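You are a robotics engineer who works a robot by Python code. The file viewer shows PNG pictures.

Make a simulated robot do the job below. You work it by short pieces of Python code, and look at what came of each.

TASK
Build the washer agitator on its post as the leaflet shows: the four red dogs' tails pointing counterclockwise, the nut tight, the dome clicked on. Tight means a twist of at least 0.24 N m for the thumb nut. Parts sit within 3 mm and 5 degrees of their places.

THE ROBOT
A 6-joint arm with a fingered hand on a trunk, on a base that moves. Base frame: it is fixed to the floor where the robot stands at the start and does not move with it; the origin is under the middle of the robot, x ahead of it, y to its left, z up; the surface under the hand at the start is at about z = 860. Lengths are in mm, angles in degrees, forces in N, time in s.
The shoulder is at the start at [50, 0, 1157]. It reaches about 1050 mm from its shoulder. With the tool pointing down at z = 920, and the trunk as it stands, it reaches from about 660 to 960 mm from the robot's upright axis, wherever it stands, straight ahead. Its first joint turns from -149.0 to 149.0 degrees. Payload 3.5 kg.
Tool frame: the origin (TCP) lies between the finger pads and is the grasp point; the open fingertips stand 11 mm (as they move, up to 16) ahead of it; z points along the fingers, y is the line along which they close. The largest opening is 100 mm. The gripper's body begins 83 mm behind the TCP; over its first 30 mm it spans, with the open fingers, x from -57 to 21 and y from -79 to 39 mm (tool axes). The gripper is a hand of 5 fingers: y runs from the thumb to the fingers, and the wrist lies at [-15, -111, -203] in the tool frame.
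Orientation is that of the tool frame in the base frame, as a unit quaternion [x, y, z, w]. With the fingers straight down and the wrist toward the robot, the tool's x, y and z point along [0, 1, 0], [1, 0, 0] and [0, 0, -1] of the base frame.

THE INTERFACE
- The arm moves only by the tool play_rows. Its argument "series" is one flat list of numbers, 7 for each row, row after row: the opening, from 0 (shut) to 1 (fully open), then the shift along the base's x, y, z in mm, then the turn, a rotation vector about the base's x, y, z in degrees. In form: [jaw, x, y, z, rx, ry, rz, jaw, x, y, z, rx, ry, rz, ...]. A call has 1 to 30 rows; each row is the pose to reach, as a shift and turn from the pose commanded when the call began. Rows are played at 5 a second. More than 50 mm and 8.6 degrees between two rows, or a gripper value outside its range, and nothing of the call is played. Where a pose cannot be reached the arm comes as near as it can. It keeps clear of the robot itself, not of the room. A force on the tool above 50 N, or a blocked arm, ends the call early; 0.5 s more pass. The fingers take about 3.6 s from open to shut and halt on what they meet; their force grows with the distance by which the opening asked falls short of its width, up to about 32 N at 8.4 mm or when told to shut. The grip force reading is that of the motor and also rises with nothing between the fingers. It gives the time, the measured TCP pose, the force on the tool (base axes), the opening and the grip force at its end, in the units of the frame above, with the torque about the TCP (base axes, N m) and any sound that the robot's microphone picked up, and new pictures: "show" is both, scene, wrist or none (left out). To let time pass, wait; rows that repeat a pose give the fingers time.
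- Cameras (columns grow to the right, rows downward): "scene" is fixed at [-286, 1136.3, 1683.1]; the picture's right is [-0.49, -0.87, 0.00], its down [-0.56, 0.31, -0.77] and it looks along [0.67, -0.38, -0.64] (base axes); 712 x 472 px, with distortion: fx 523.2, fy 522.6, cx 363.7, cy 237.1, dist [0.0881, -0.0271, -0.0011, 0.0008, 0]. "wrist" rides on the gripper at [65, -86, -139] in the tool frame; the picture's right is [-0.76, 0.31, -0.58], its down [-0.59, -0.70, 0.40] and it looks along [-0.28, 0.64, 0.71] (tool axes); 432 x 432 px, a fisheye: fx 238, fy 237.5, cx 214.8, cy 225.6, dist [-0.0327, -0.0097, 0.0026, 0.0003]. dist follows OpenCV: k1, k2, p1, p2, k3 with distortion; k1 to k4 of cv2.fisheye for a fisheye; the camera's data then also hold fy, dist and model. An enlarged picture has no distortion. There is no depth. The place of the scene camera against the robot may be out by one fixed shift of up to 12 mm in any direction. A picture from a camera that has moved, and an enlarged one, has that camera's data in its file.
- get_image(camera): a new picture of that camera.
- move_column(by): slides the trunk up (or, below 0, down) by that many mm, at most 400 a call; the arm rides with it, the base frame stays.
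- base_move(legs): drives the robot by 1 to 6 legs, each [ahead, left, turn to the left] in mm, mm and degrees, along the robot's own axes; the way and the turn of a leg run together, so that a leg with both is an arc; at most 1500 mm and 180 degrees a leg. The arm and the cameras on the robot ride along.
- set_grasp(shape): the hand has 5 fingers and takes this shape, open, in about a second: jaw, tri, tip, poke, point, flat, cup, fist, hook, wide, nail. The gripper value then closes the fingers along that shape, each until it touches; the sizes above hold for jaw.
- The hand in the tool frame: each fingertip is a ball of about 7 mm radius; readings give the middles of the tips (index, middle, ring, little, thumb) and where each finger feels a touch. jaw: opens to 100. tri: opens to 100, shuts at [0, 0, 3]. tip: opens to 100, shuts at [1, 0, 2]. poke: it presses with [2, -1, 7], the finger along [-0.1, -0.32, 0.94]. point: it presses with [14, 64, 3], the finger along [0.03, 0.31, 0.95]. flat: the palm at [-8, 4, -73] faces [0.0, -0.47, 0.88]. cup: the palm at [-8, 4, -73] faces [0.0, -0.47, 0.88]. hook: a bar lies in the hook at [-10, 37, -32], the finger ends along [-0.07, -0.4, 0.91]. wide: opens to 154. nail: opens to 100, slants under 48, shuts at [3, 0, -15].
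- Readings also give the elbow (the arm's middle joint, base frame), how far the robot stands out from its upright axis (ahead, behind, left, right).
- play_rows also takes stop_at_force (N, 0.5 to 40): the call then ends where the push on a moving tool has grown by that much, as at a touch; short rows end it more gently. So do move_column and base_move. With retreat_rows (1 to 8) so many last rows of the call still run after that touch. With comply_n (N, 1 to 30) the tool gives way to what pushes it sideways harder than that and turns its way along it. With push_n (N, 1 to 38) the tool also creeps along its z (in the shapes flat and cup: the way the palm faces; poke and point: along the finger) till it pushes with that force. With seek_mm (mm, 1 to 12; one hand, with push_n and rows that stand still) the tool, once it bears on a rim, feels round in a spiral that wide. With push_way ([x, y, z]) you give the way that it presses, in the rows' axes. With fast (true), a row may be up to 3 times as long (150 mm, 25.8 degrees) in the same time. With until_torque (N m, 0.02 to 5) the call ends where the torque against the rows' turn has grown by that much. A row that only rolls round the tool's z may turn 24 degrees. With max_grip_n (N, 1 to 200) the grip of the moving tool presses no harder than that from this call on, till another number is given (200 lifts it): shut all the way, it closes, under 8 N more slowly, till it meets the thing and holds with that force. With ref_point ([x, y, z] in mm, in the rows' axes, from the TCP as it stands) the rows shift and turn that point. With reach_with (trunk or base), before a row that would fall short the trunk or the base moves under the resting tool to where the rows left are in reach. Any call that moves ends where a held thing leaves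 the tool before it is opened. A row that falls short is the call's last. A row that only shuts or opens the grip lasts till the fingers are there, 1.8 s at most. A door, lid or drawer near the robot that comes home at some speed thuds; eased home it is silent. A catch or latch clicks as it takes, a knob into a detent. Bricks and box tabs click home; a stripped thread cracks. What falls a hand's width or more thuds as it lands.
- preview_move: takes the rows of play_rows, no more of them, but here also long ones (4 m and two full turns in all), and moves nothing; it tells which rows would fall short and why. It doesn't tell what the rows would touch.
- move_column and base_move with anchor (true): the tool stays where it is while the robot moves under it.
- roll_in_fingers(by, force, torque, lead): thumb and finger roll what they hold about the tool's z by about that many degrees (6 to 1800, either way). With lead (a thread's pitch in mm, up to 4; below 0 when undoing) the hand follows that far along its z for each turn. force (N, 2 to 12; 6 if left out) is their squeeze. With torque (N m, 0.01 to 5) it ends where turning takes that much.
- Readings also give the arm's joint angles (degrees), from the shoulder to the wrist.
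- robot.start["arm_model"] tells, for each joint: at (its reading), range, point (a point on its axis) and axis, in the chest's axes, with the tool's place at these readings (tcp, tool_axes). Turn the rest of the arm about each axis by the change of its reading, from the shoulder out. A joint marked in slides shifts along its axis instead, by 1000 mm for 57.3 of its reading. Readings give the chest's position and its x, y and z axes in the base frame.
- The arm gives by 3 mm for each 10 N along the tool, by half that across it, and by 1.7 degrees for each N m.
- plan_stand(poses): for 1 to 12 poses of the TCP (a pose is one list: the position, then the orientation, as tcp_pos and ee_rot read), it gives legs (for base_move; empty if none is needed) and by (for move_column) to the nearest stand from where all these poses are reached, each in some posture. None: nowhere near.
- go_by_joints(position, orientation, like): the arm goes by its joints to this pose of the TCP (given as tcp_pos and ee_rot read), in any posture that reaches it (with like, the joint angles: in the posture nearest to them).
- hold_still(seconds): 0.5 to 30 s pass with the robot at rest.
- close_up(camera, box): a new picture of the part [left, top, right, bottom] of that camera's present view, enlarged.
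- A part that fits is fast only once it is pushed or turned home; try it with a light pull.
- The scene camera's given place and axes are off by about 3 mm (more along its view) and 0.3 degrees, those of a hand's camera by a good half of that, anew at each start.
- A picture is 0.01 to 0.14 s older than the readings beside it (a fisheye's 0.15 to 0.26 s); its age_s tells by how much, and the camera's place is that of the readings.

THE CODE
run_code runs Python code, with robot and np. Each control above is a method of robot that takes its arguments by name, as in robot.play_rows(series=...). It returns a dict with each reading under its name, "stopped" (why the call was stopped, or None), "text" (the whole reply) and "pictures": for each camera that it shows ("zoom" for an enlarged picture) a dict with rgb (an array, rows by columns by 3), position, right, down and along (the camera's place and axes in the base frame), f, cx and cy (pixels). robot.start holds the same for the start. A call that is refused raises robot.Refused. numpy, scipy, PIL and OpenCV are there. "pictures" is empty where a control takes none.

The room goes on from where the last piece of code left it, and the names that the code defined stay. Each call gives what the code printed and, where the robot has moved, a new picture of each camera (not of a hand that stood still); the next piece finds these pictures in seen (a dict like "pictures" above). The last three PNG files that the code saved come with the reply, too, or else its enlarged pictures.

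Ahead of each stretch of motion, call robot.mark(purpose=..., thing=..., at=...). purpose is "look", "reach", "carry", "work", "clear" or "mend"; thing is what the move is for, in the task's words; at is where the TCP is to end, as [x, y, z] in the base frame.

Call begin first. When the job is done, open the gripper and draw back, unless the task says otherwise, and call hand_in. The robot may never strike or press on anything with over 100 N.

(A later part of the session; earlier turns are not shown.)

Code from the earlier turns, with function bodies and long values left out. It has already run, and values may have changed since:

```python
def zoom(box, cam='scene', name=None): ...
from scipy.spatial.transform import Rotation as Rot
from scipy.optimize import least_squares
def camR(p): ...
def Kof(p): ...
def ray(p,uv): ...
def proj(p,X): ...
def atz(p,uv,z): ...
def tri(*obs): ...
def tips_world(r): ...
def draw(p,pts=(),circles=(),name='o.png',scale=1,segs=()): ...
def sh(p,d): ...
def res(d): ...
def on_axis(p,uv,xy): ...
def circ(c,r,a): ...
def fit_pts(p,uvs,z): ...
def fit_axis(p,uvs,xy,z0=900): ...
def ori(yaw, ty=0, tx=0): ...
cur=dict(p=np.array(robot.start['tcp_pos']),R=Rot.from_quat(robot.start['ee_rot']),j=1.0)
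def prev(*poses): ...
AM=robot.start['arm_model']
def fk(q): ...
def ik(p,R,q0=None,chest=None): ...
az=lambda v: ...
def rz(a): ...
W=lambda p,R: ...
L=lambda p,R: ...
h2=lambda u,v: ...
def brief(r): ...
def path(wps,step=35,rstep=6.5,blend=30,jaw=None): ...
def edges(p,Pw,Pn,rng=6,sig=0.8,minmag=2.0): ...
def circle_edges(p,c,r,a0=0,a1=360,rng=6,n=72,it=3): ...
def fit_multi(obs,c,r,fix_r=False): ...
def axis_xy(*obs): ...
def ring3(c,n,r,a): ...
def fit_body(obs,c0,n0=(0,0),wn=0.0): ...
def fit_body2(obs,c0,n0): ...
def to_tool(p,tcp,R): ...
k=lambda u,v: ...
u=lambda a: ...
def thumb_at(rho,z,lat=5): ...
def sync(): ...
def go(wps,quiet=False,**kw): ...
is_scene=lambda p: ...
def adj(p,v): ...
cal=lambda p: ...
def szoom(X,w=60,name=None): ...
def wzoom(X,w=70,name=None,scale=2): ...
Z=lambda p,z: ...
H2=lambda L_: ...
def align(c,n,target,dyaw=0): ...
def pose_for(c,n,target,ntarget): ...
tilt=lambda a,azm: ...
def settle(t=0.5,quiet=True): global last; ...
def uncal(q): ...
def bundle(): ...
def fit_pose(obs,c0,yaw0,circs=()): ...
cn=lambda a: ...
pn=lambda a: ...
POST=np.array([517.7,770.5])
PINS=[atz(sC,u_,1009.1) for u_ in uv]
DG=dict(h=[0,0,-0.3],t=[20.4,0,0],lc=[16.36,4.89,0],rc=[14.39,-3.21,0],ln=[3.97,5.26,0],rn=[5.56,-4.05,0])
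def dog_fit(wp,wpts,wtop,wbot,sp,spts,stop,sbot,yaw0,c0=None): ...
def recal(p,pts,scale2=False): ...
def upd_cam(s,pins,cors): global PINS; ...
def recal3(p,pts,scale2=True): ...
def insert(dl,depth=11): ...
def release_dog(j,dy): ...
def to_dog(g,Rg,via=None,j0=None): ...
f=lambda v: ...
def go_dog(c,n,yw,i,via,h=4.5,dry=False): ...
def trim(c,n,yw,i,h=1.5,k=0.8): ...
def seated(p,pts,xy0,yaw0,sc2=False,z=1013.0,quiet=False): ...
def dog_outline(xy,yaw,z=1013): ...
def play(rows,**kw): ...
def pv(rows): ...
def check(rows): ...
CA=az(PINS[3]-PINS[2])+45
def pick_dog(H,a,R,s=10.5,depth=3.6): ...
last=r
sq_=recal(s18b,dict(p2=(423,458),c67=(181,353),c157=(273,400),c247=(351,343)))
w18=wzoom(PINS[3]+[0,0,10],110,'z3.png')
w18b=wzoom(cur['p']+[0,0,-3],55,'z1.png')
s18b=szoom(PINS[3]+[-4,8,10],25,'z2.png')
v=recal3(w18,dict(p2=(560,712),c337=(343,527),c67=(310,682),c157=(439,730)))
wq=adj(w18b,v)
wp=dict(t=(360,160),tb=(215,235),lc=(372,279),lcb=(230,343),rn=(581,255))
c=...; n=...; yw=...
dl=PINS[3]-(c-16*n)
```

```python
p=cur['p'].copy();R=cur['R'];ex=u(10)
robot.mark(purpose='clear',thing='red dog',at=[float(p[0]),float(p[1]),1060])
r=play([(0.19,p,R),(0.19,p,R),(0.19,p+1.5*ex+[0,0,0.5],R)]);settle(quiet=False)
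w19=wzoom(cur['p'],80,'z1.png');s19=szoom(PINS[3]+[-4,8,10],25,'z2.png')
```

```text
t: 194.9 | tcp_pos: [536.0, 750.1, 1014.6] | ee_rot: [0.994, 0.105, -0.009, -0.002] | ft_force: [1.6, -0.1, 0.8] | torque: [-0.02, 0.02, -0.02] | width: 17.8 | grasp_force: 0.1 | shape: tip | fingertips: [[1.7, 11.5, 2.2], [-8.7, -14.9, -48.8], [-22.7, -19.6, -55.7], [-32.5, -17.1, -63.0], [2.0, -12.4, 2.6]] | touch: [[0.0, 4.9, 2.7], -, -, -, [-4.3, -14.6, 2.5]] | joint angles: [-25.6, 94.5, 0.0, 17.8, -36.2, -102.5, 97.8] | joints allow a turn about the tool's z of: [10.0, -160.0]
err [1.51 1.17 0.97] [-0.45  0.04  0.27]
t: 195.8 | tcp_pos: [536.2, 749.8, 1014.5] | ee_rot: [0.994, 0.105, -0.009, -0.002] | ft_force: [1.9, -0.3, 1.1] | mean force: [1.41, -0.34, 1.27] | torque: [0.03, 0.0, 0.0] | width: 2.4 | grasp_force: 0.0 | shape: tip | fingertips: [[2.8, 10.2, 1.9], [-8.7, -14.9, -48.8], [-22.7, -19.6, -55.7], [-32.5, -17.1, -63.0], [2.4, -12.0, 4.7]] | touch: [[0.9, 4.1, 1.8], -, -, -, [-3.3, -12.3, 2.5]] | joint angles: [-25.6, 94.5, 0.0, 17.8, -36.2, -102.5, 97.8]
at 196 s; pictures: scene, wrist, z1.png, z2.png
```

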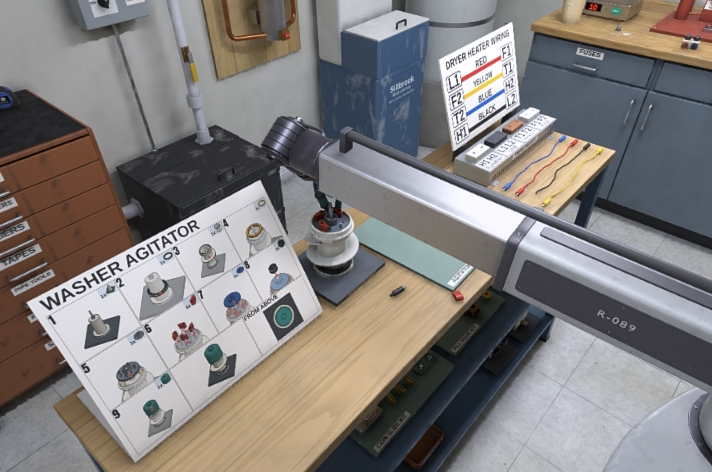

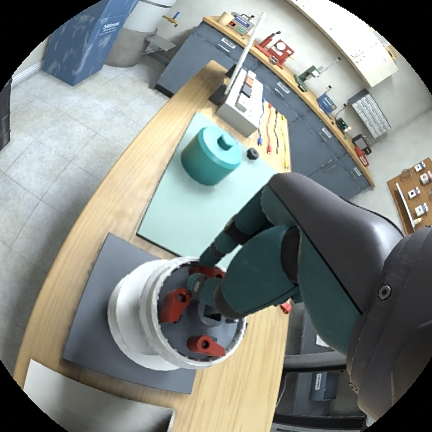

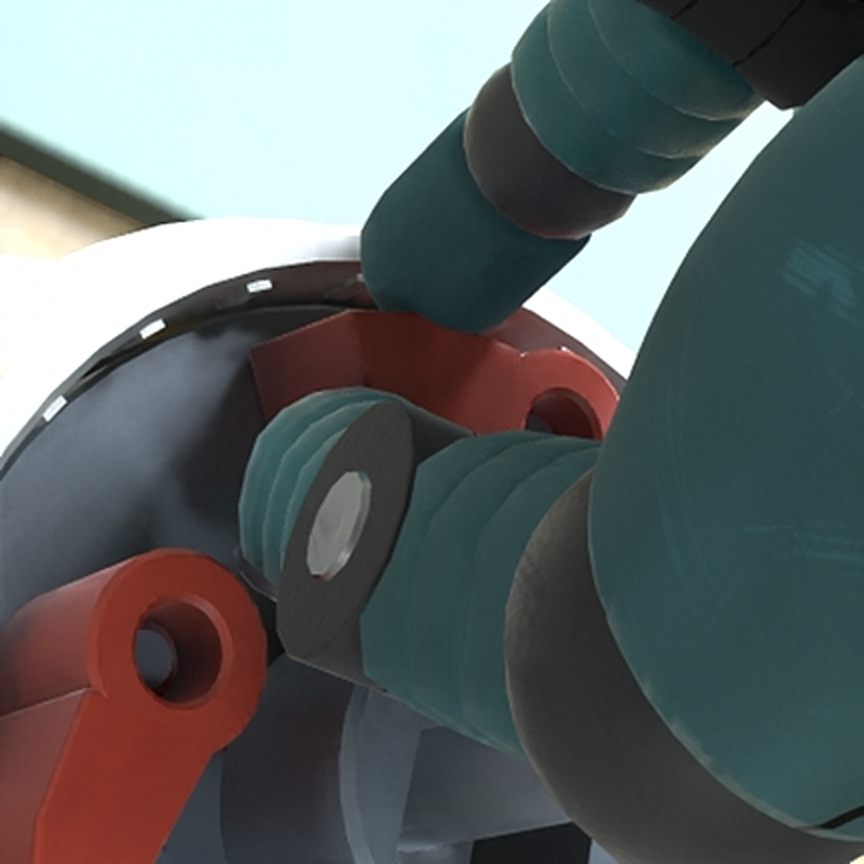

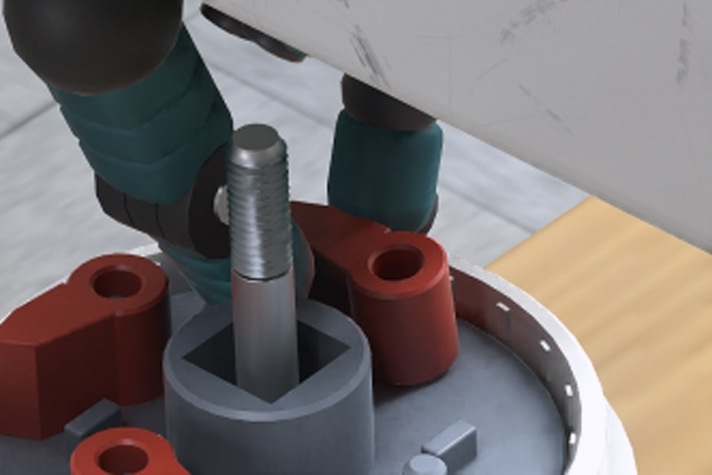

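```python
p=cur['p'].copy();ey=u(-79)
r=play([(0.19,p+2*ey,R),(0.19,p+4*ey,R)]);settle(quiet=False)
w19=wzoom(cur['p'],80,'z1.png');s19=szoom(PINS[3]+[-4,8,10],25);draw(s19,segs=[dog_outline(PINS[3],CA+270+76.6)],name='z2.png',scale=1.5)
```

```text
t: 197.3 | tcp_pos: [536.6, 746.8, 1014.5] | ee_rot: [0.994, 0.105, -0.009, -0.002] | ft_force: [-0.1, 1.2, 0.5] | torque: [0.0, 0.02, 0.0] | width: 15.5 | grasp_force: 0.0 | shape: tip | fingertips: [[2.8, 10.2, 1.9], [-8.7, -14.9, -48.8], [-22.7, -19.6, -55.7], [-32.5, -17.1, -63.0], [1.3, -10.5, 2.5]] | touch: [[1.7, 4.0, 2.1], -, -, -, [-0.2, -3.9, 2.5]] | joint angles: [-25.3, 94.5, 0.0, 17.7, -36.2, -102.3, 97.6] | joints allow a turn about the tool's z of: [10.0, -160.0]
err [1.35 1.8  0.87] [-0.45  0.04  0.27]
t: 198.2 | tcp_pos: [536.6, 746.7, 1014.5] | ee_rot: [0.994, 0.105, -0.009, -0.002] | ft_force: [1.0, 0.0, -0.5] | mean force: [0.44, -0.15, 0.02] | torque: [0.0, -0.01, 0.01] | width: 3.5 | grasp_force: 0.1 | shape: tip | fingertips: [[2.8, 10.2, 1.9], [-8.7, -14.9, -48.8], [-22.7, -19.6, -55.7], [-32.5, -17.1, -63.0], [2.2, -11.2, 3.5]] | touch: [[1.0, 4.7, 2.2], -, -, -, [-0.4, -3.9, 3.8]] | joint angles: [-25.3, 94.5, 0.0, 17.7, -36.2, -102.3, 97.6]
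at 200 s; pictures: scene, wrist, z1.png, z2.png
```

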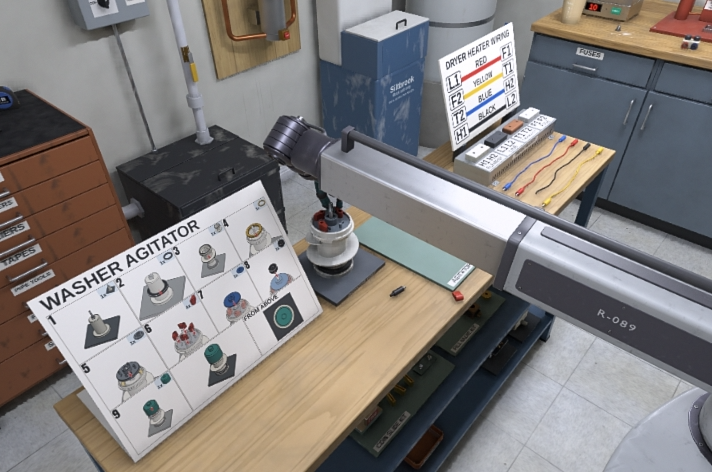

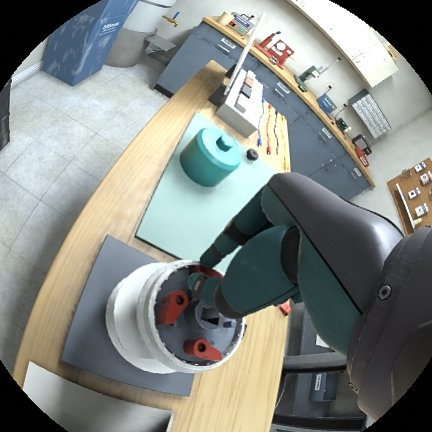

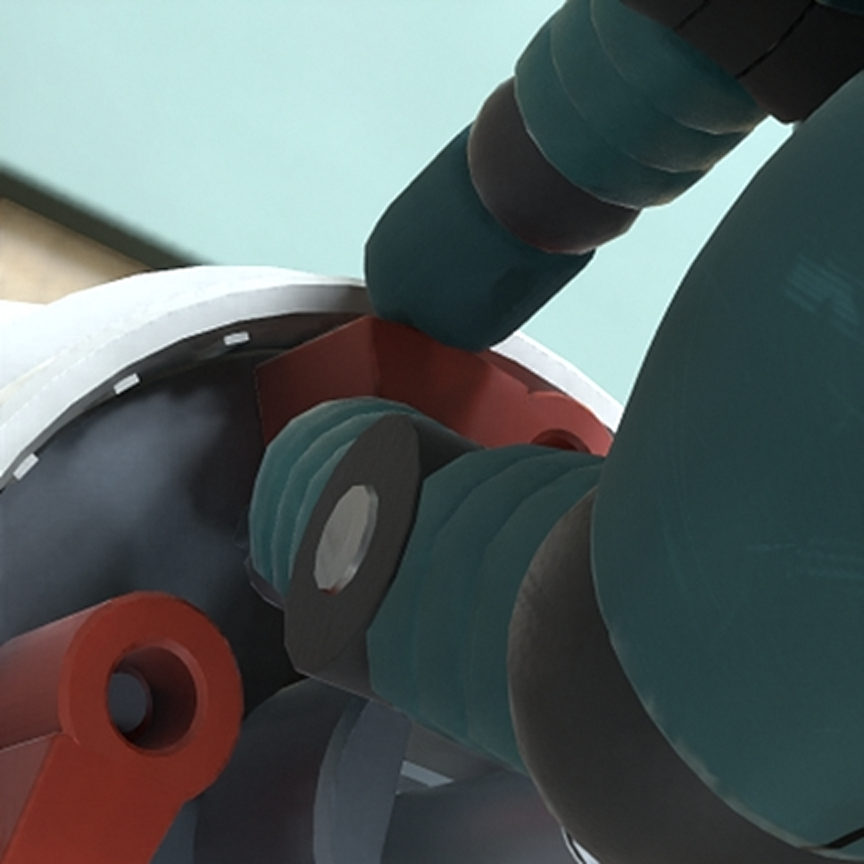

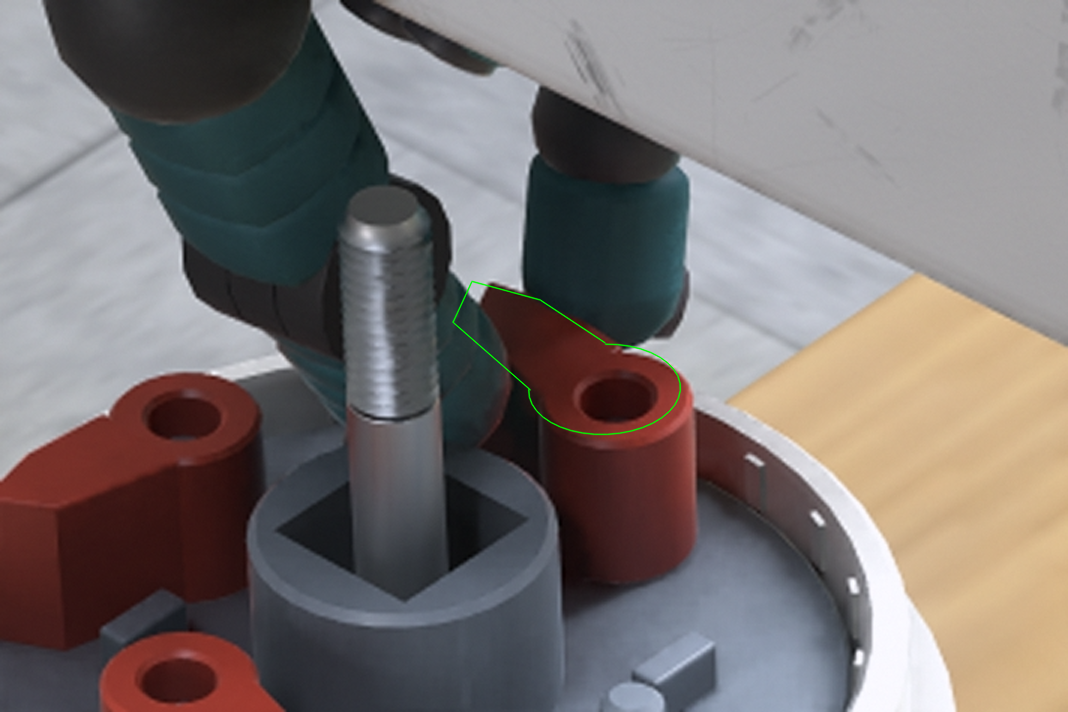

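```python
p=cur['p'].copy()
r=play([(0.23,p+[0,0,0.5],R),(0.23,p+[0,0,3],R),(0.23,p+[0,0,7],R)],max_grip_n=200);settle(quiet=False)
w19=wzoom(cur['p']-[0,0,6],80,'z1.png');s19=szoom(PINS[3]+[-4,8,10],25);draw(s19,segs=[dog_outline(PINS[3],CA+270+76.6)],name='z2.png',scale=1.5)
```

```text
t: 202.2 | tcp_pos: [537.6, 747.2, 1021.8] | ee_rot: [0.995, 0.104, -0.009, -0.002] | ft_force: [2.6, -1.2, 0.6] | torque: [0.05, -0.02, -0.05] | width: 22.3 | grasp_force: 0.1 | shape: tip | fingertips: [[0.0, 17.7, 4.8], [-8.6, -12.4, -32.9], [-24.3, -17.4, -41.1], [-33.4, -16.0, -48.5], [0.9, -21.8, 3.1]] | touch: [-, -, -, -, [-3.8, -25.7, 8.2]] | joint angles: [-25.3, 95.0, 0.0, 17.8, -36.3, -102.8, 97.3] | joints allow a turn about the tool's z of: [10.0, -160.0]
err [2.35 2.2  1.17] [-0.45  0.04  0.14]
t: 202.7 | tcp_pos: [537.8, 747.4, 1021.8] | ee_rot: [0.995, 0.104, -0.009, -0.002] | ft_force: [3.3, 0.5, 1.0] | mean force: [3.1, 0.41, 0.02] | torque: [0.01, -0.01, -0.09] | width: 22.2 | grasp_force: 0.0 | shape: tip | fingertips: [[0.0, 17.7, 4.8], [-8.6, -12.4, -32.9], [-24.3, -17.4, -41.1], [-33.4, -16.0, -48.5], [0.9, -21.8, 3.1]] | touch: [-, -, -, -, [-5.0, -25.7, 8.1]] | joint angles: [-25.3, 95.0, 0.0, 17.8, -36.3, -102.8, 97.4]
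at 203 s; pictures: scene, wrist, z1.png, z2.png
```

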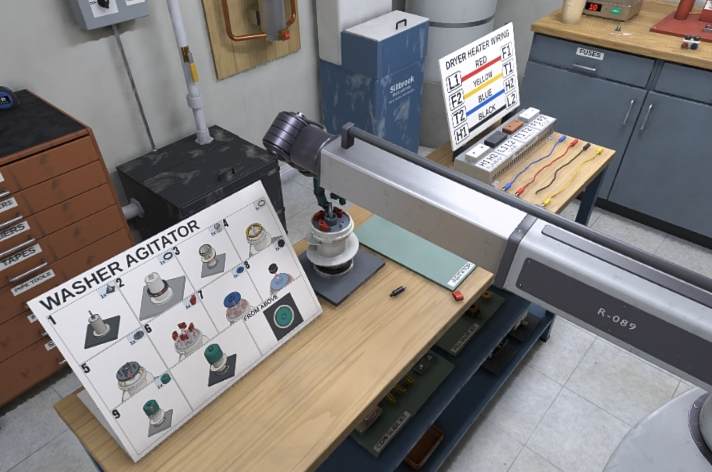

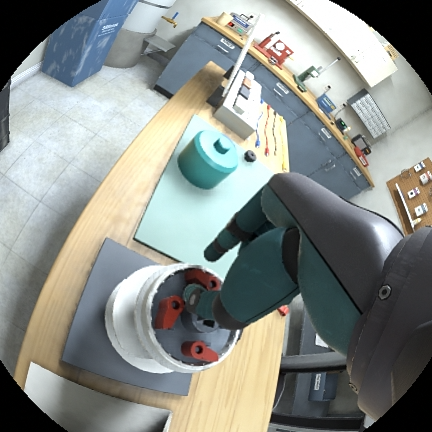

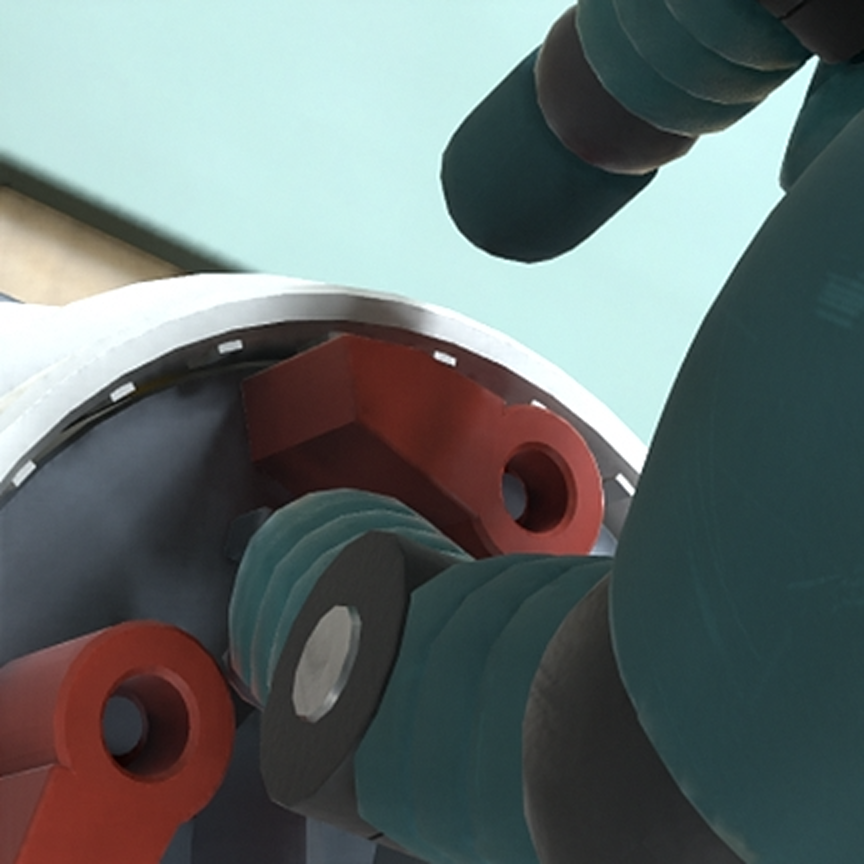

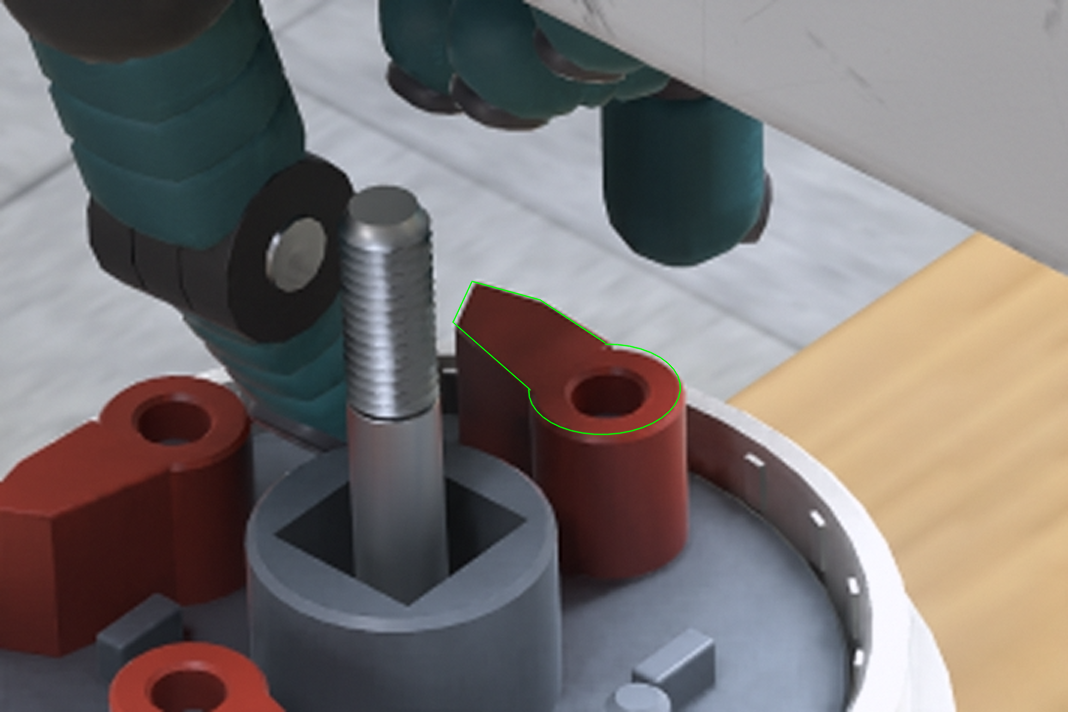

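```python
sL=szoom([305,580,869],20)
def lying(v): # centre of top-face hole, tail heading; lies on left flank
    return np.array([v[0],v[1],863.3+6.75]),rz(v[2])*Rot.from_euler('y',6.5,degrees=True)*Rot.from_euler('x',-90,degrees=True)
pts=dict(h=(652,578),t=(527,388),tb=(745,341),rn=(617,476),rnb=(838,430),rc=(560,405),rcb=(783,362))
f=lambda v:np.concatenate([proj(sL,lying(v)[0]+lying(v)[1].apply(DG[k_]))[0]-h2(*uv) for k_,uv in pts.items()]);s=least_squares(f,[303,587,-15]);print(s.x,s.fun)
hL,RL=lying(s.x);aL=s.x[2];gL=hL+RL.apply([4,0,-8]);print(gL)
RgL=ori(aL+90);pL=gL-RgL.apply([2,1,2.4])
p=cur['p'].copy()
rows=path([(p+3*ex+3*ey+[0,0,8],R),(p+5*ex+8*ey+[0,0,50],R),([480,660,1070],ori(-20)),([400,590,1000],ori(55)),(Z(pL,935),RgL),(Z(pL,900),RgL)],step=34,rstep=8,blend=10);rows=[(0.23 if i<4 else 0.32,a,b) for i,(j,a,b) in enumerate(rows)];print(check(rows))
```

```text
[301.77 588.74 -14.44] [-0.   -2.06  0.01 -0.39 -1.52  1.88  0.73 -0.15 -1.05  1.23  2.63 -0.27 -0.82 -0.14]
[303.62 580.   869.6 ]
24 rows; bad [] min [ -24.93   83.99    0.      1.27  -36.82 -104.7   -86.32] max [  5.34 100.91   0.    17.9   37.17 -62.06  96.52]
True
at 203 s; pictures: scene, wrist, 385_zoom.png
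```

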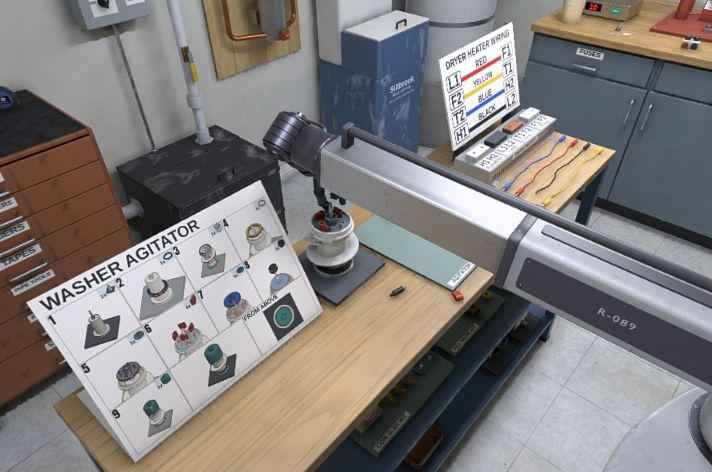

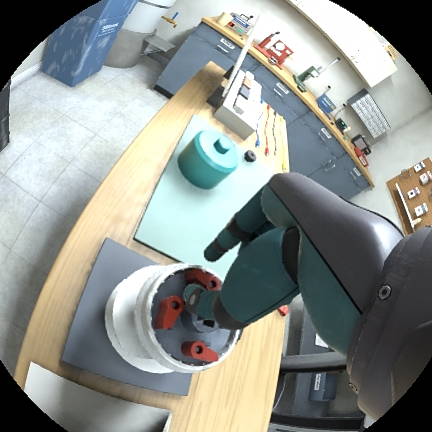

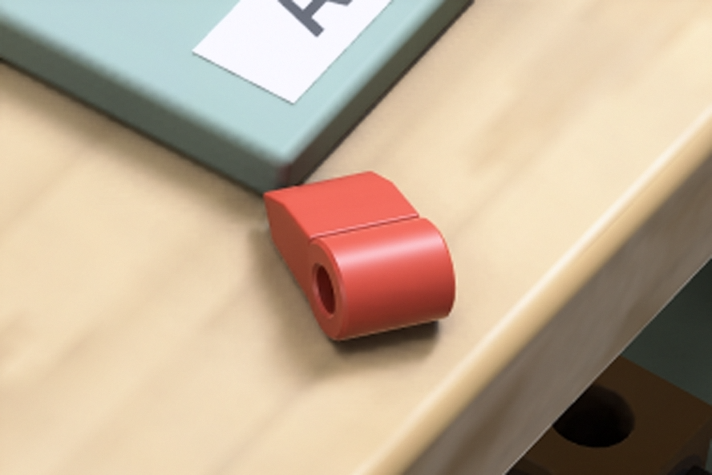

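```python
robot.mark(purpose='mend',thing='red dog',at=[float(v) for v in pL])
rows=[(0.23,p+2*ex+2*ey+[0,0,2],R)]+rows
r=play(rows,quiet=True);settle(quiet=False)
w20=wzoom(gL,80,'z1.png');sD=szoom(np.r_[POST,1010],55,'z3.png');s20=szoom(gL+[0,0,10],50,'z2.png')
```

```text
t: 208.7 | tcp_pos: [307.3, 579.9, 899.5] | ee_rot: [0.128, 0.992, 0.002, 0.002] | ft_force: [-0.3, 0.2, 0.1] | mean force: [-0.24, -0.08, -0.13] | torque: [0.0, 0.01, 0.0] | width: 27.9 | grasp_force: 0.1 | shape: tip | fingertips: [[0.6, 22.7, 3.7], [-8.6, -12.4, -32.9], [-24.3, -17.4, -41.1], [-33.4, -16.0, -48.5], [-0.1, -24.3, 2.7]] | joint angles: [5.3, 83.9, 0.0, 1.5, 37.5, -79.3, -86.3]
at 209 s; pictures: scene, wrist, z1.png, z3.png, z2.png
```

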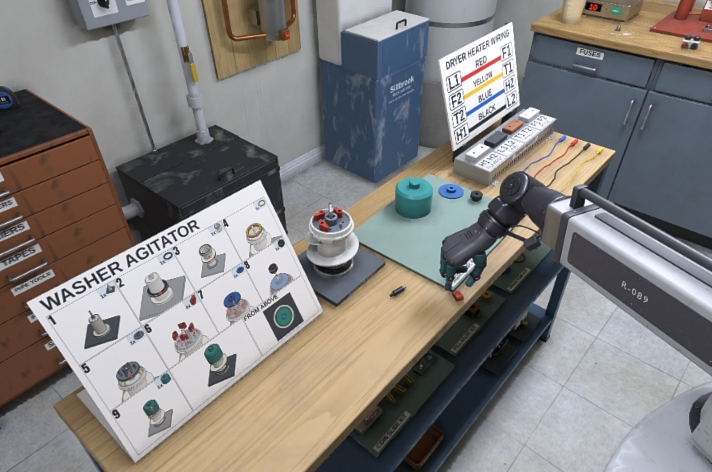

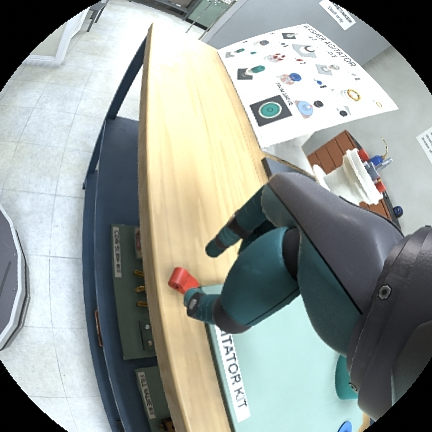

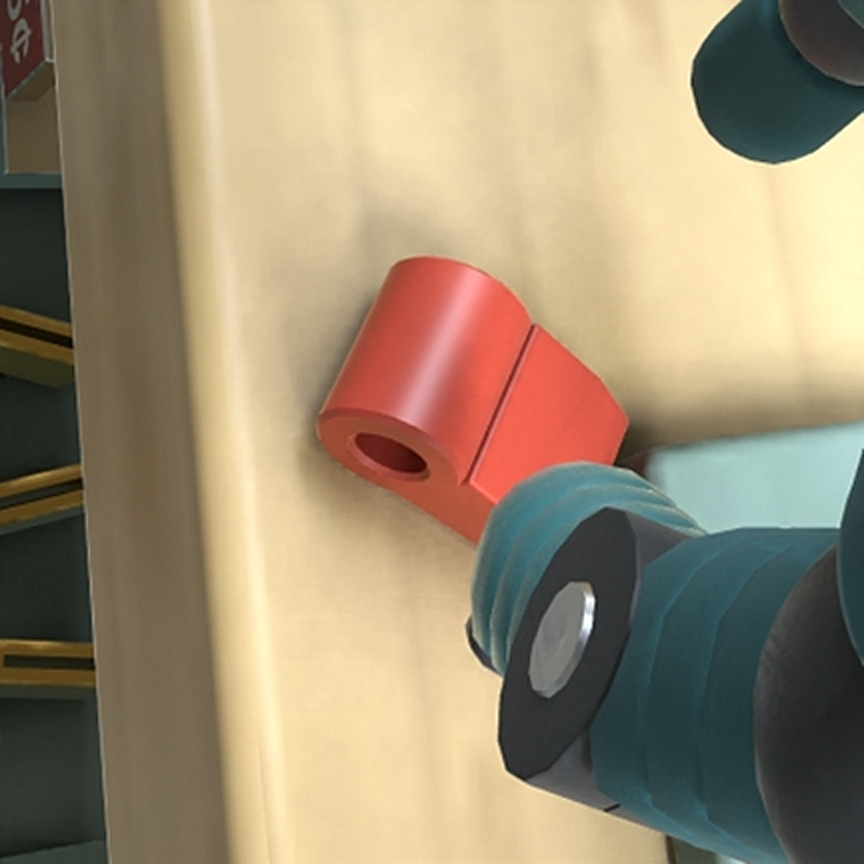

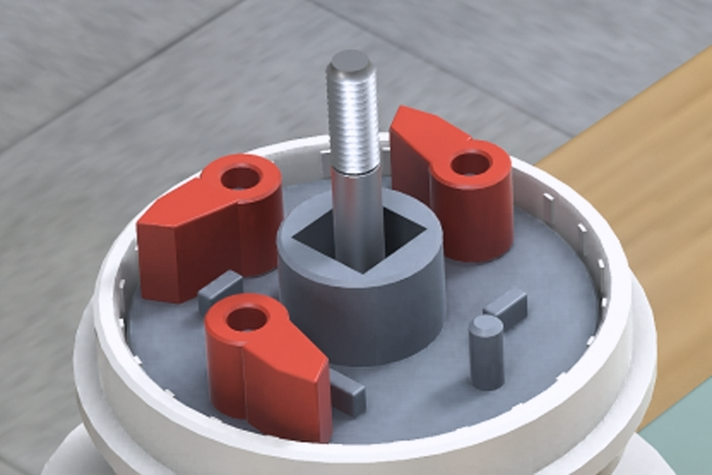

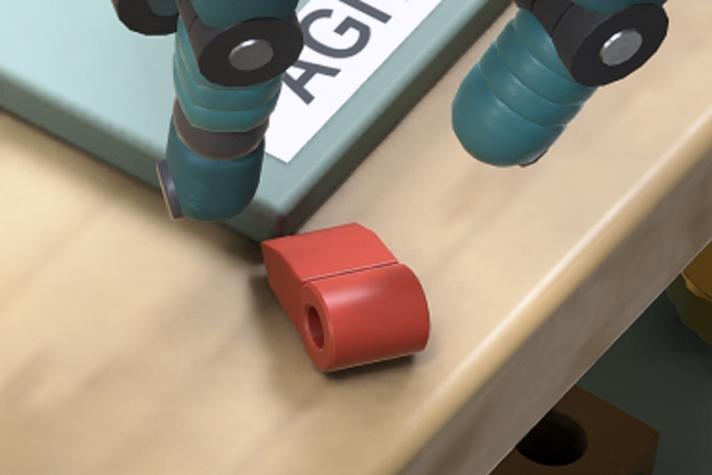

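```python
from PIL import Image
s=robot.get_image(camera='scene')['pictures']['scene'];Image.fromarray(s['rgb']).resize((1424,944),Image.LANCZOS).save('sc.png')
w20=wzoom(hL,70,'w20.png');s20=szoom(hL+[0,0,10],110,'s20.png')
brief(last)
```

```text
t: 208.7 | tcp_pos: [307.3, 579.9, 899.5] | ee_rot: [0.128, 0.992, 0.002, 0.002] | ft_force: [-0.3, 0.2, 0.1] | mean force: [-0.24, -0.08, -0.13] | torque: [0.0, 0.01, 0.0] | width: 27.9 | grasp_force: 0.1 | shape: tip | fingertips: [[0.6, 22.7, 3.7], [-8.6, -12.4, -32.9], [-24.3, -17.4, -41.1], [-33.4, -16.0, -48.5], [-0.1, -24.3, 2.7]] | joint angles: [5.3, 83.9, 0.0, 1.5, 37.5, -79.3, -86.3]
at 209 s; pictures: sc.png, w20.png, s20.png
```

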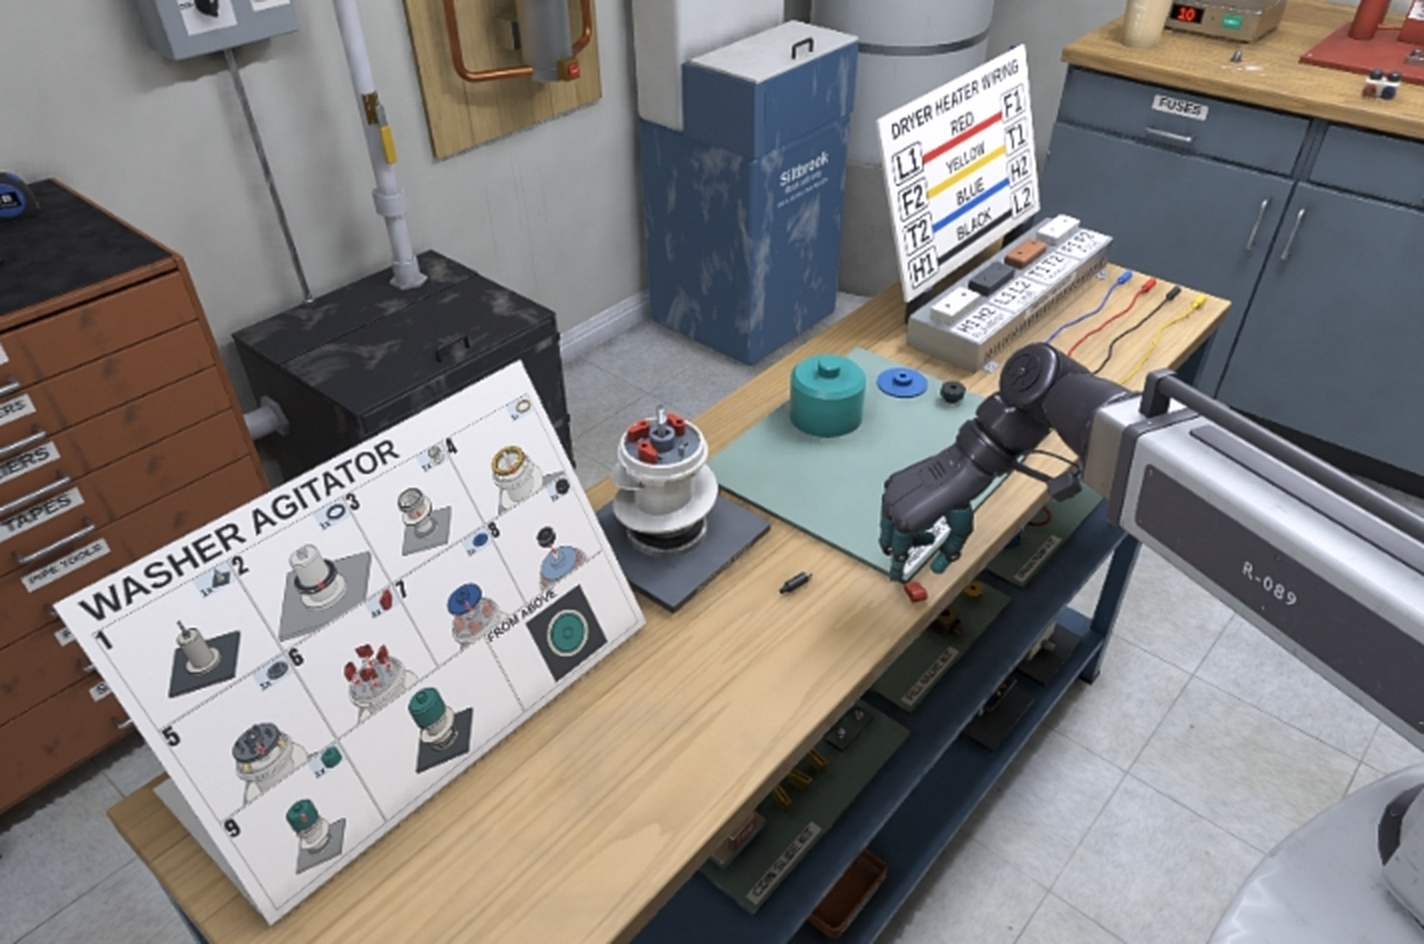

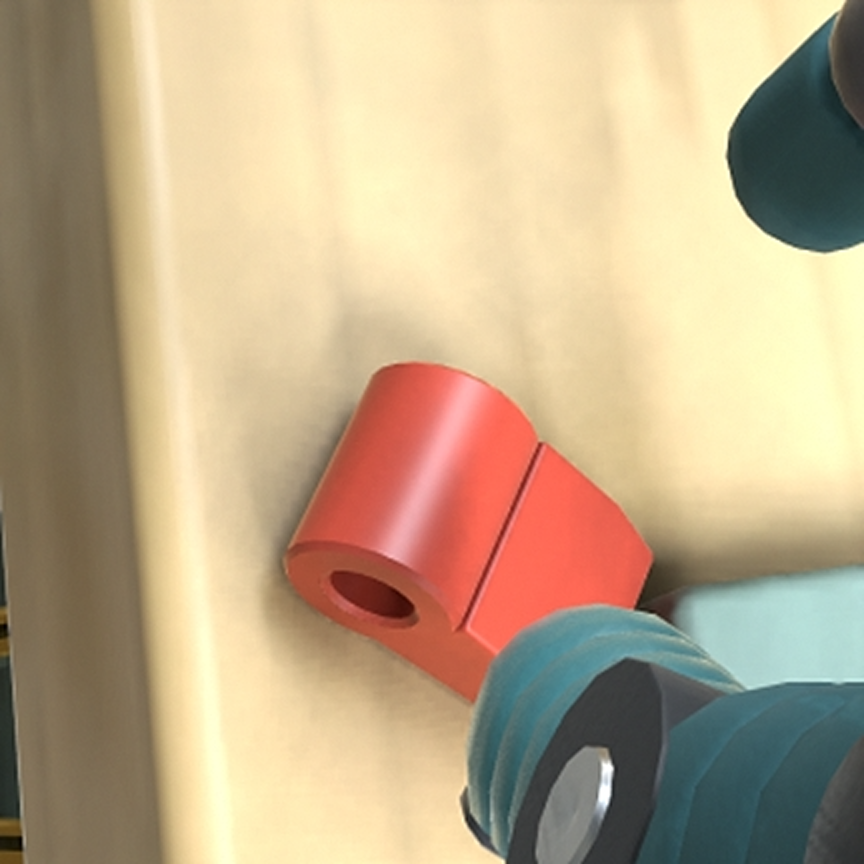

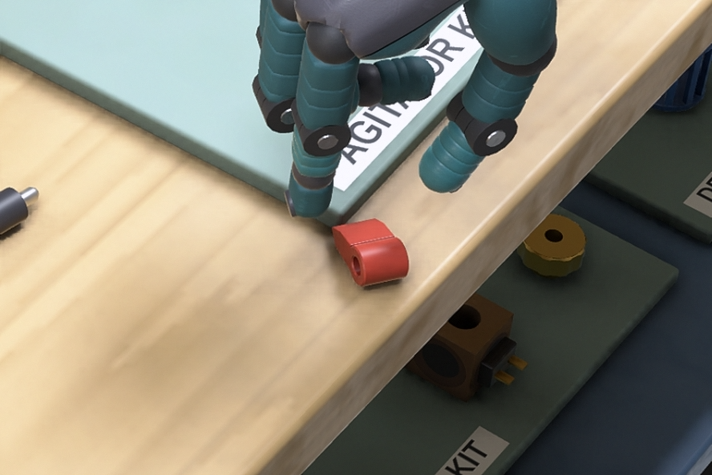

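```python
def lyR(ta,beta=6.6):
    # dog frame when it lies on its left flank, tail azimuth ta
    x=u(ta)*np.cos(np.radians(beta))-np.array([0,0,1])*np.sin(np.radians(beta));z=u(ta+90);y=np.cross(z,x)
    return Rot.from_matrix(np.c_[x,y,z])
def lying(p,pts,xy0,ta0,zs,sc2=False,beta=6.6):
    f=lambda v:np.concatenate([proj(p,np.r_[v[:2],zs+6.75]+lyR(v[2],beta).apply(np.array(DG[k_])+[0,0,7.9]))[0]-(h2(*uv) if sc2 else uv) for k_,uv in pts.items()])
    s=least_squares(f,[xy0[0],xy0[1],ta0]);print('lying',s.x,np.std(s.fun).round(2));return s.x
lw=lying(w20,dict(hb=(370,596),rnb=(466,630),rn=(541,443),rc=(654,555)),(300,580),-14,863.3,True)
ls=lying(s20,dict(h=(356,266),rn=(353,246),rnb=(392,237),rc=(336,227),rcb=(375,219)),(300,580),-14,863.3)
print(tips_world(last)[[0,4]])
for X in tips_world(last)[[0,4]]: print(proj(s20,X)[0],proj(w20,X)[0]*2)
print(AM['range'])
s21=szoom([370,470,869],260,'s21.png')
```

```text
lying [301.02 579.56 -20.74] 6.69
lying [300.42 580.86  -9.54] 2.47
[[312.5  602.02 895.9 ]
 [301.24 556.38 896.69]]
[312.01 202.92] [794.26 166.7 ]
[445.58 174.  ] [567.21 768.98]
[[-147.0, 147.0], [38.0, 138.0], [0.0, 0.0], [0.0, 19.0], [-164.0, 164.0], [-115.0, 115.0], [-172.0, 172.0]]
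at 209 s; pictures: s21.png
```

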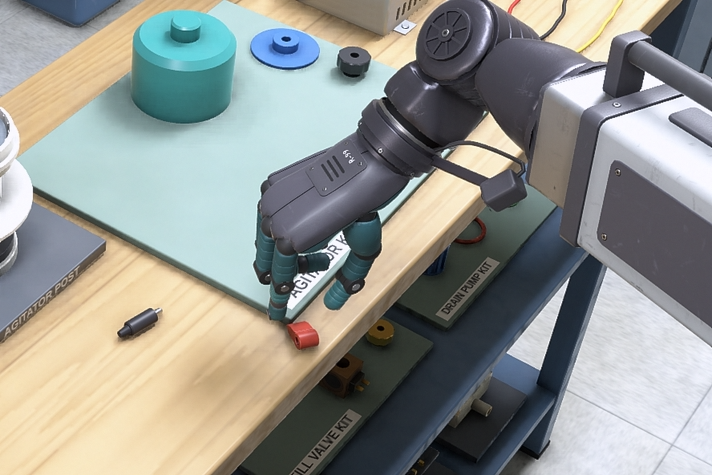

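```python
s22=szoom([305,580,872],50,'s22.png')
def lying2(obs,x0,prior=None):
    def f(v):
        r=[proj(p,v[:3]+lyR(v[3],v[4]).apply(np.array(DG[k_])+[0,0,7.9]))[0]-(h2(*uv) if sc2 else uv) for p,pts,sc2 in obs for k_,uv in pts.items()]
        if prior: r.append([(v[i]-x0[i])*w for i,w in prior.items()])
        return np.concatenate(r)
    s=least_squares(f,x0);print('lying',s.x,s.fun.round(1));return s.x
W=dict(hb=(370,596),rnb=(466,630),rn=(541,443),rc=(654,555))
lying2([(w20,W,True)],[300,580,870,-14,6.6])
W2=dict(hb=(370,596),rnb=(466,630),rn=(541,443),rc=(622,513))
lying2([(w20,W2,True)],[300,580,870,-14,6.6])
W3=dict(hb=(370,596),rnb=(466,630),rn=(541,443),t=(654,555))
lying2([(w20,W3,True)],[300,580,870,-14,6.6])
```

```text
lying [299.85 578.31 872.25 -21.83  -2.51] [-0.9  0.5 -5.1  1.1  9.9  7.6 -3.6 -9.5]
lying [300.3  579.65 869.56 -14.13   7.51] [ 0.7  0.4 -1.6  0.1  1.3  0.5 -0.4 -1.1]
lying [300.32 579.68 869.38 -13.29   6.19] [ 0.9  0.9 -1.1 -0.4  0.5 -0.7 -0.2  0.2]
at 209 s; pictures: s22.png
```

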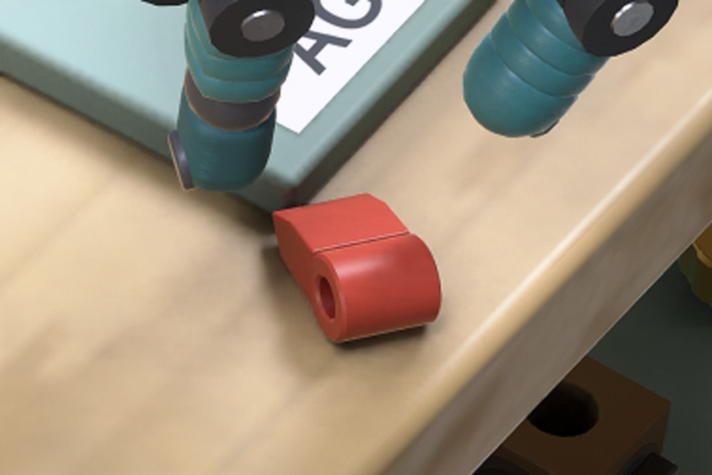

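```python
err=np.array(last['tcp_pos'])-cur['p'];R=RgL
g=np.array([300.3,579.7,869.5])+2*u(-13.5)+[0,0,2.0]-R.apply([1.5,0,3])-err;print(g,cur['p'])
robot.mark(purpose='mend',thing='fallen red dog',at=[float(v) for v in g])
d=cur['p']-g
r=play([(0.32,g+d*np.array([f**2,f**2,f]),R) for f in (0.7,0.4,0.18,0.06,0)],stop_at_force=2.5)
if not r['stopped']:
    r=play([(0,g,R)]*2,max_grip_n=6)
settle()
w23=wzoom([305,580,872],60,'w23.png');s23=szoom([305,580,872],60,'s23.png')
```

```text
[301.71 577.49 875.  ] [305.31 578.53 900.  ]
t: 210.3 | tcp_pos: [303.9, 578.1, 877.0] | ee_rot: [0.124, 0.992, 0.002, 0.002] | ft_force: [-1.1, 0.7, -0.6] | torque: [-0.01, 0.0, -0.01] | width: 27.9 | grasp_force: 0.1 | shape: tip | fingertips: [[0.6, 22.7, 3.7], [-8.6, -12.4, -32.9], [-24.3, -17.4, -41.1], [-33.4, -16.0, -48.5], [-0.1, -24.3, 2.7]] | joint angles: [5.6, 81.1, 0.0, 1.5, 37.8, -77.5, -88.6] | joints allow a turn about the tool's z of: [10.0, -80.0]
err [2.19 0.61 2.  ] [ 0.2  -0.26  0.19]
t: 212.4 | tcp_pos: [303.6, 579.0, 878.2] | ee_rot: [0.124, 0.992, 0.002, 0.002] | ft_force: [0.6, -0.3, 3.3] | mean force: [0.19, -0.17, 0.83] | torque: [-0.02, 0.0, 0.05] | width: 19.5 | grasp_force: 5.0 | shape: tip | fingertips: [[1.0, 12.8, 3.6], [-7.1, -15.2, -41.3], [-23.1, -18.8, -48.3], [-31.5, -16.9, -58.6], [0.3, -9.5, 2.7]] | touch: [[2.3, 10.1, 5.6], -, -, -, [0.9, -5.4, 4.7]] | joint angles: [5.6, 81.2, 0.0, 1.5, 37.8, -77.6, -88.5] | joints allow a turn about the tool's z of: [10.0, -80.0]
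err [1.89 1.51 3.2 ] [ 0.2  -0.26  0.19]
at 213 s; pictures: scene, wrist, w23.png, s23.png
```

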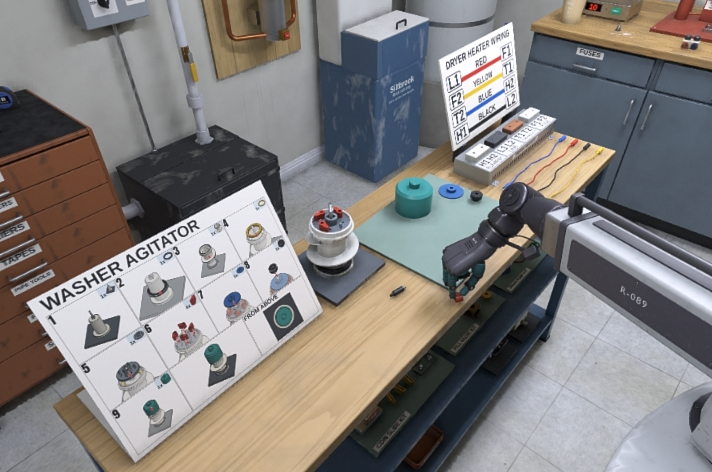

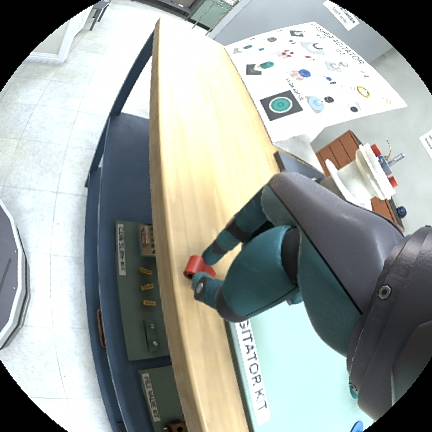

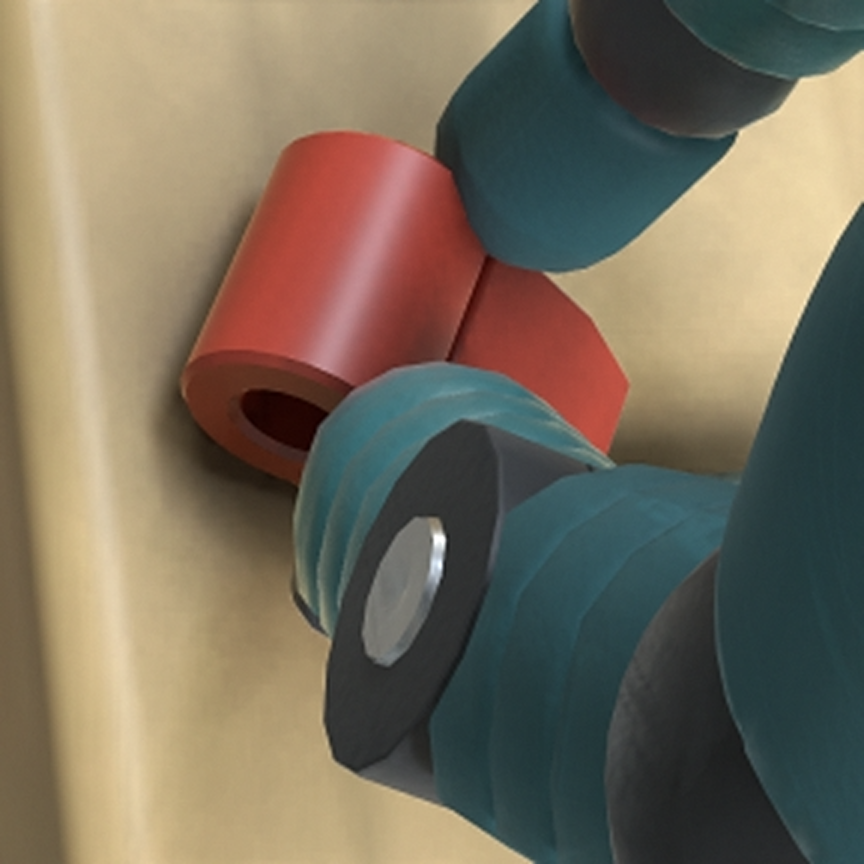

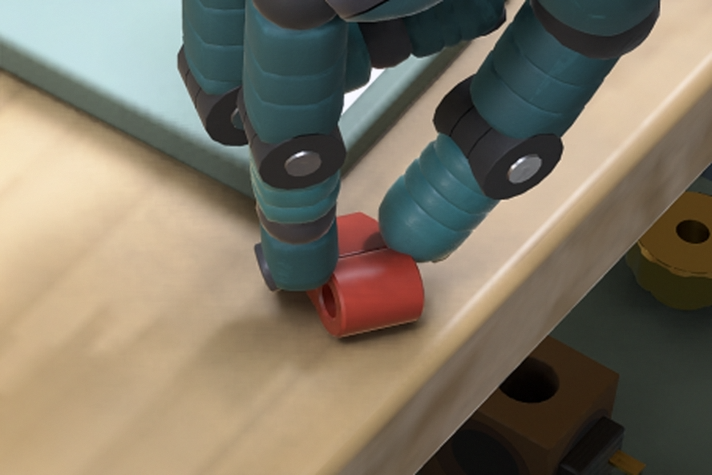

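```python
v=lying2([(w23,dict(hb=(292,420),rn=(488,257),rc=(593,320),t=(631,384)),True)],[300,580,870,-14,6.6])
Rt=Rot.from_quat(last['ee_rot']);print('hub in tool',Rt.inv().apply(v[:3]-last['tcp_pos']))
print(last['tcp_pos'],w23['position'])
lying2([(s22,dict(h=(326,297),rn=(314,253),rnb=(410,233),t=(273,212),tb=(368,194)),False)],[300,580,870.05,-14,6.6],{2:20})
lying2([(s23,dict(h=(329,300),tb=(362,212)),False)],[300,580,870.05,-14,6.6],{2:20,4:20})
for X in tips_world(last)[[0,4]]: print(X,proj(s23,X)[0],proj(w23,X)[0]*2)
```

```text
lying [308.09 589.62 851.06 -15.09  -4.52] [ 2.3  0.7 -1.3 -4.3 -2.8  2.2  1.7  1.5]
hub in tool [-1.66 11.18 27.5 ]
[303.6, 579.1, 878.5] [ 218.66  509.6  1019.15]
lying [299.5  581.22 870.05 -14.73   5.42] [ 1.5 -0.6 -0.9 -0.2 -0.9  1.1  0.2  0.   0.1 -0.3  0. ]
lying [297.42 583.55 870.05 -13.99   6.59] [ 0.4 -1.6 -0.4  1.6  0.  -0.1]
[305.8  591.76 874.95] [306.55 258.02] [527.7  163.72]
[300.98 569.98 875.76] [420.75 228.95] [413.33 493.54]
at 213 s; pictures: none, as the robot has not moved
```

```python
p=cur['p'].copy();g=p-3*u(-14)+[0,0,-3.6]
r=play([(0.3,p,R),(0.3,p,R),(0.3,p+(g-p)*0.6,R),(0.3,g,R)],max_grip_n=200,stop_at_force=3)
settle(quiet=False)
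w23=wzoom([305,580,872],60,'w23.png');s23=szoom([305,580,872],60,'s23.png')
```

```text
t: 215.1 | tcp_pos: [300.6, 579.6, 873.2] | ee_rot: [0.124, 0.992, 0.002, 0.002] | ft_force: [0.1, -0.2, -0.7] | torque: [0.0, 0.03, -0.01] | width: 31.6 | grasp_force: 0.0 | shape: tip | fingertips: [[-0.1, 22.7, 4.0], [-8.9, -12.4, -32.4], [-24.0, -17.0, -41.1], [-32.4, -15.2, -50.0], [0.2, -23.2, 3.4]] | joint angles: [5.5, 80.7, 0.0, 1.4, 37.9, -77.1, -88.8] | joints allow a turn about the tool's z of: [10.0, -80.0]
err [1.8  1.38 1.8 ] [ 0.2  -0.26  0.19]
t: 215.6 | tcp_pos: [300.6, 579.6, 873.2] | ee_rot: [0.124, 0.992, 0.002, 0.002] | ft_force: [0.2, 0.7, -0.6] | mean force: [0.09, 0.24, -0.12] | torque: [-0.01, -0.03, -0.01] | width: 31.6 | grasp_force: 0.0 | shape: tip | fingertips: [[-0.1, 22.7, 4.0], [-8.0, -11.8, -32.4], [-24.0, -17.0, -41.1], [-33.6, -14.6, -50.6], [0.2, -23.2, 3.4]] | joint angles: [5.5, 80.7, 0.0, 1.4, 37.9, -77.1, -88.8]
at 216 s; pictures: scene, wrist, w23.png, s23.png
```

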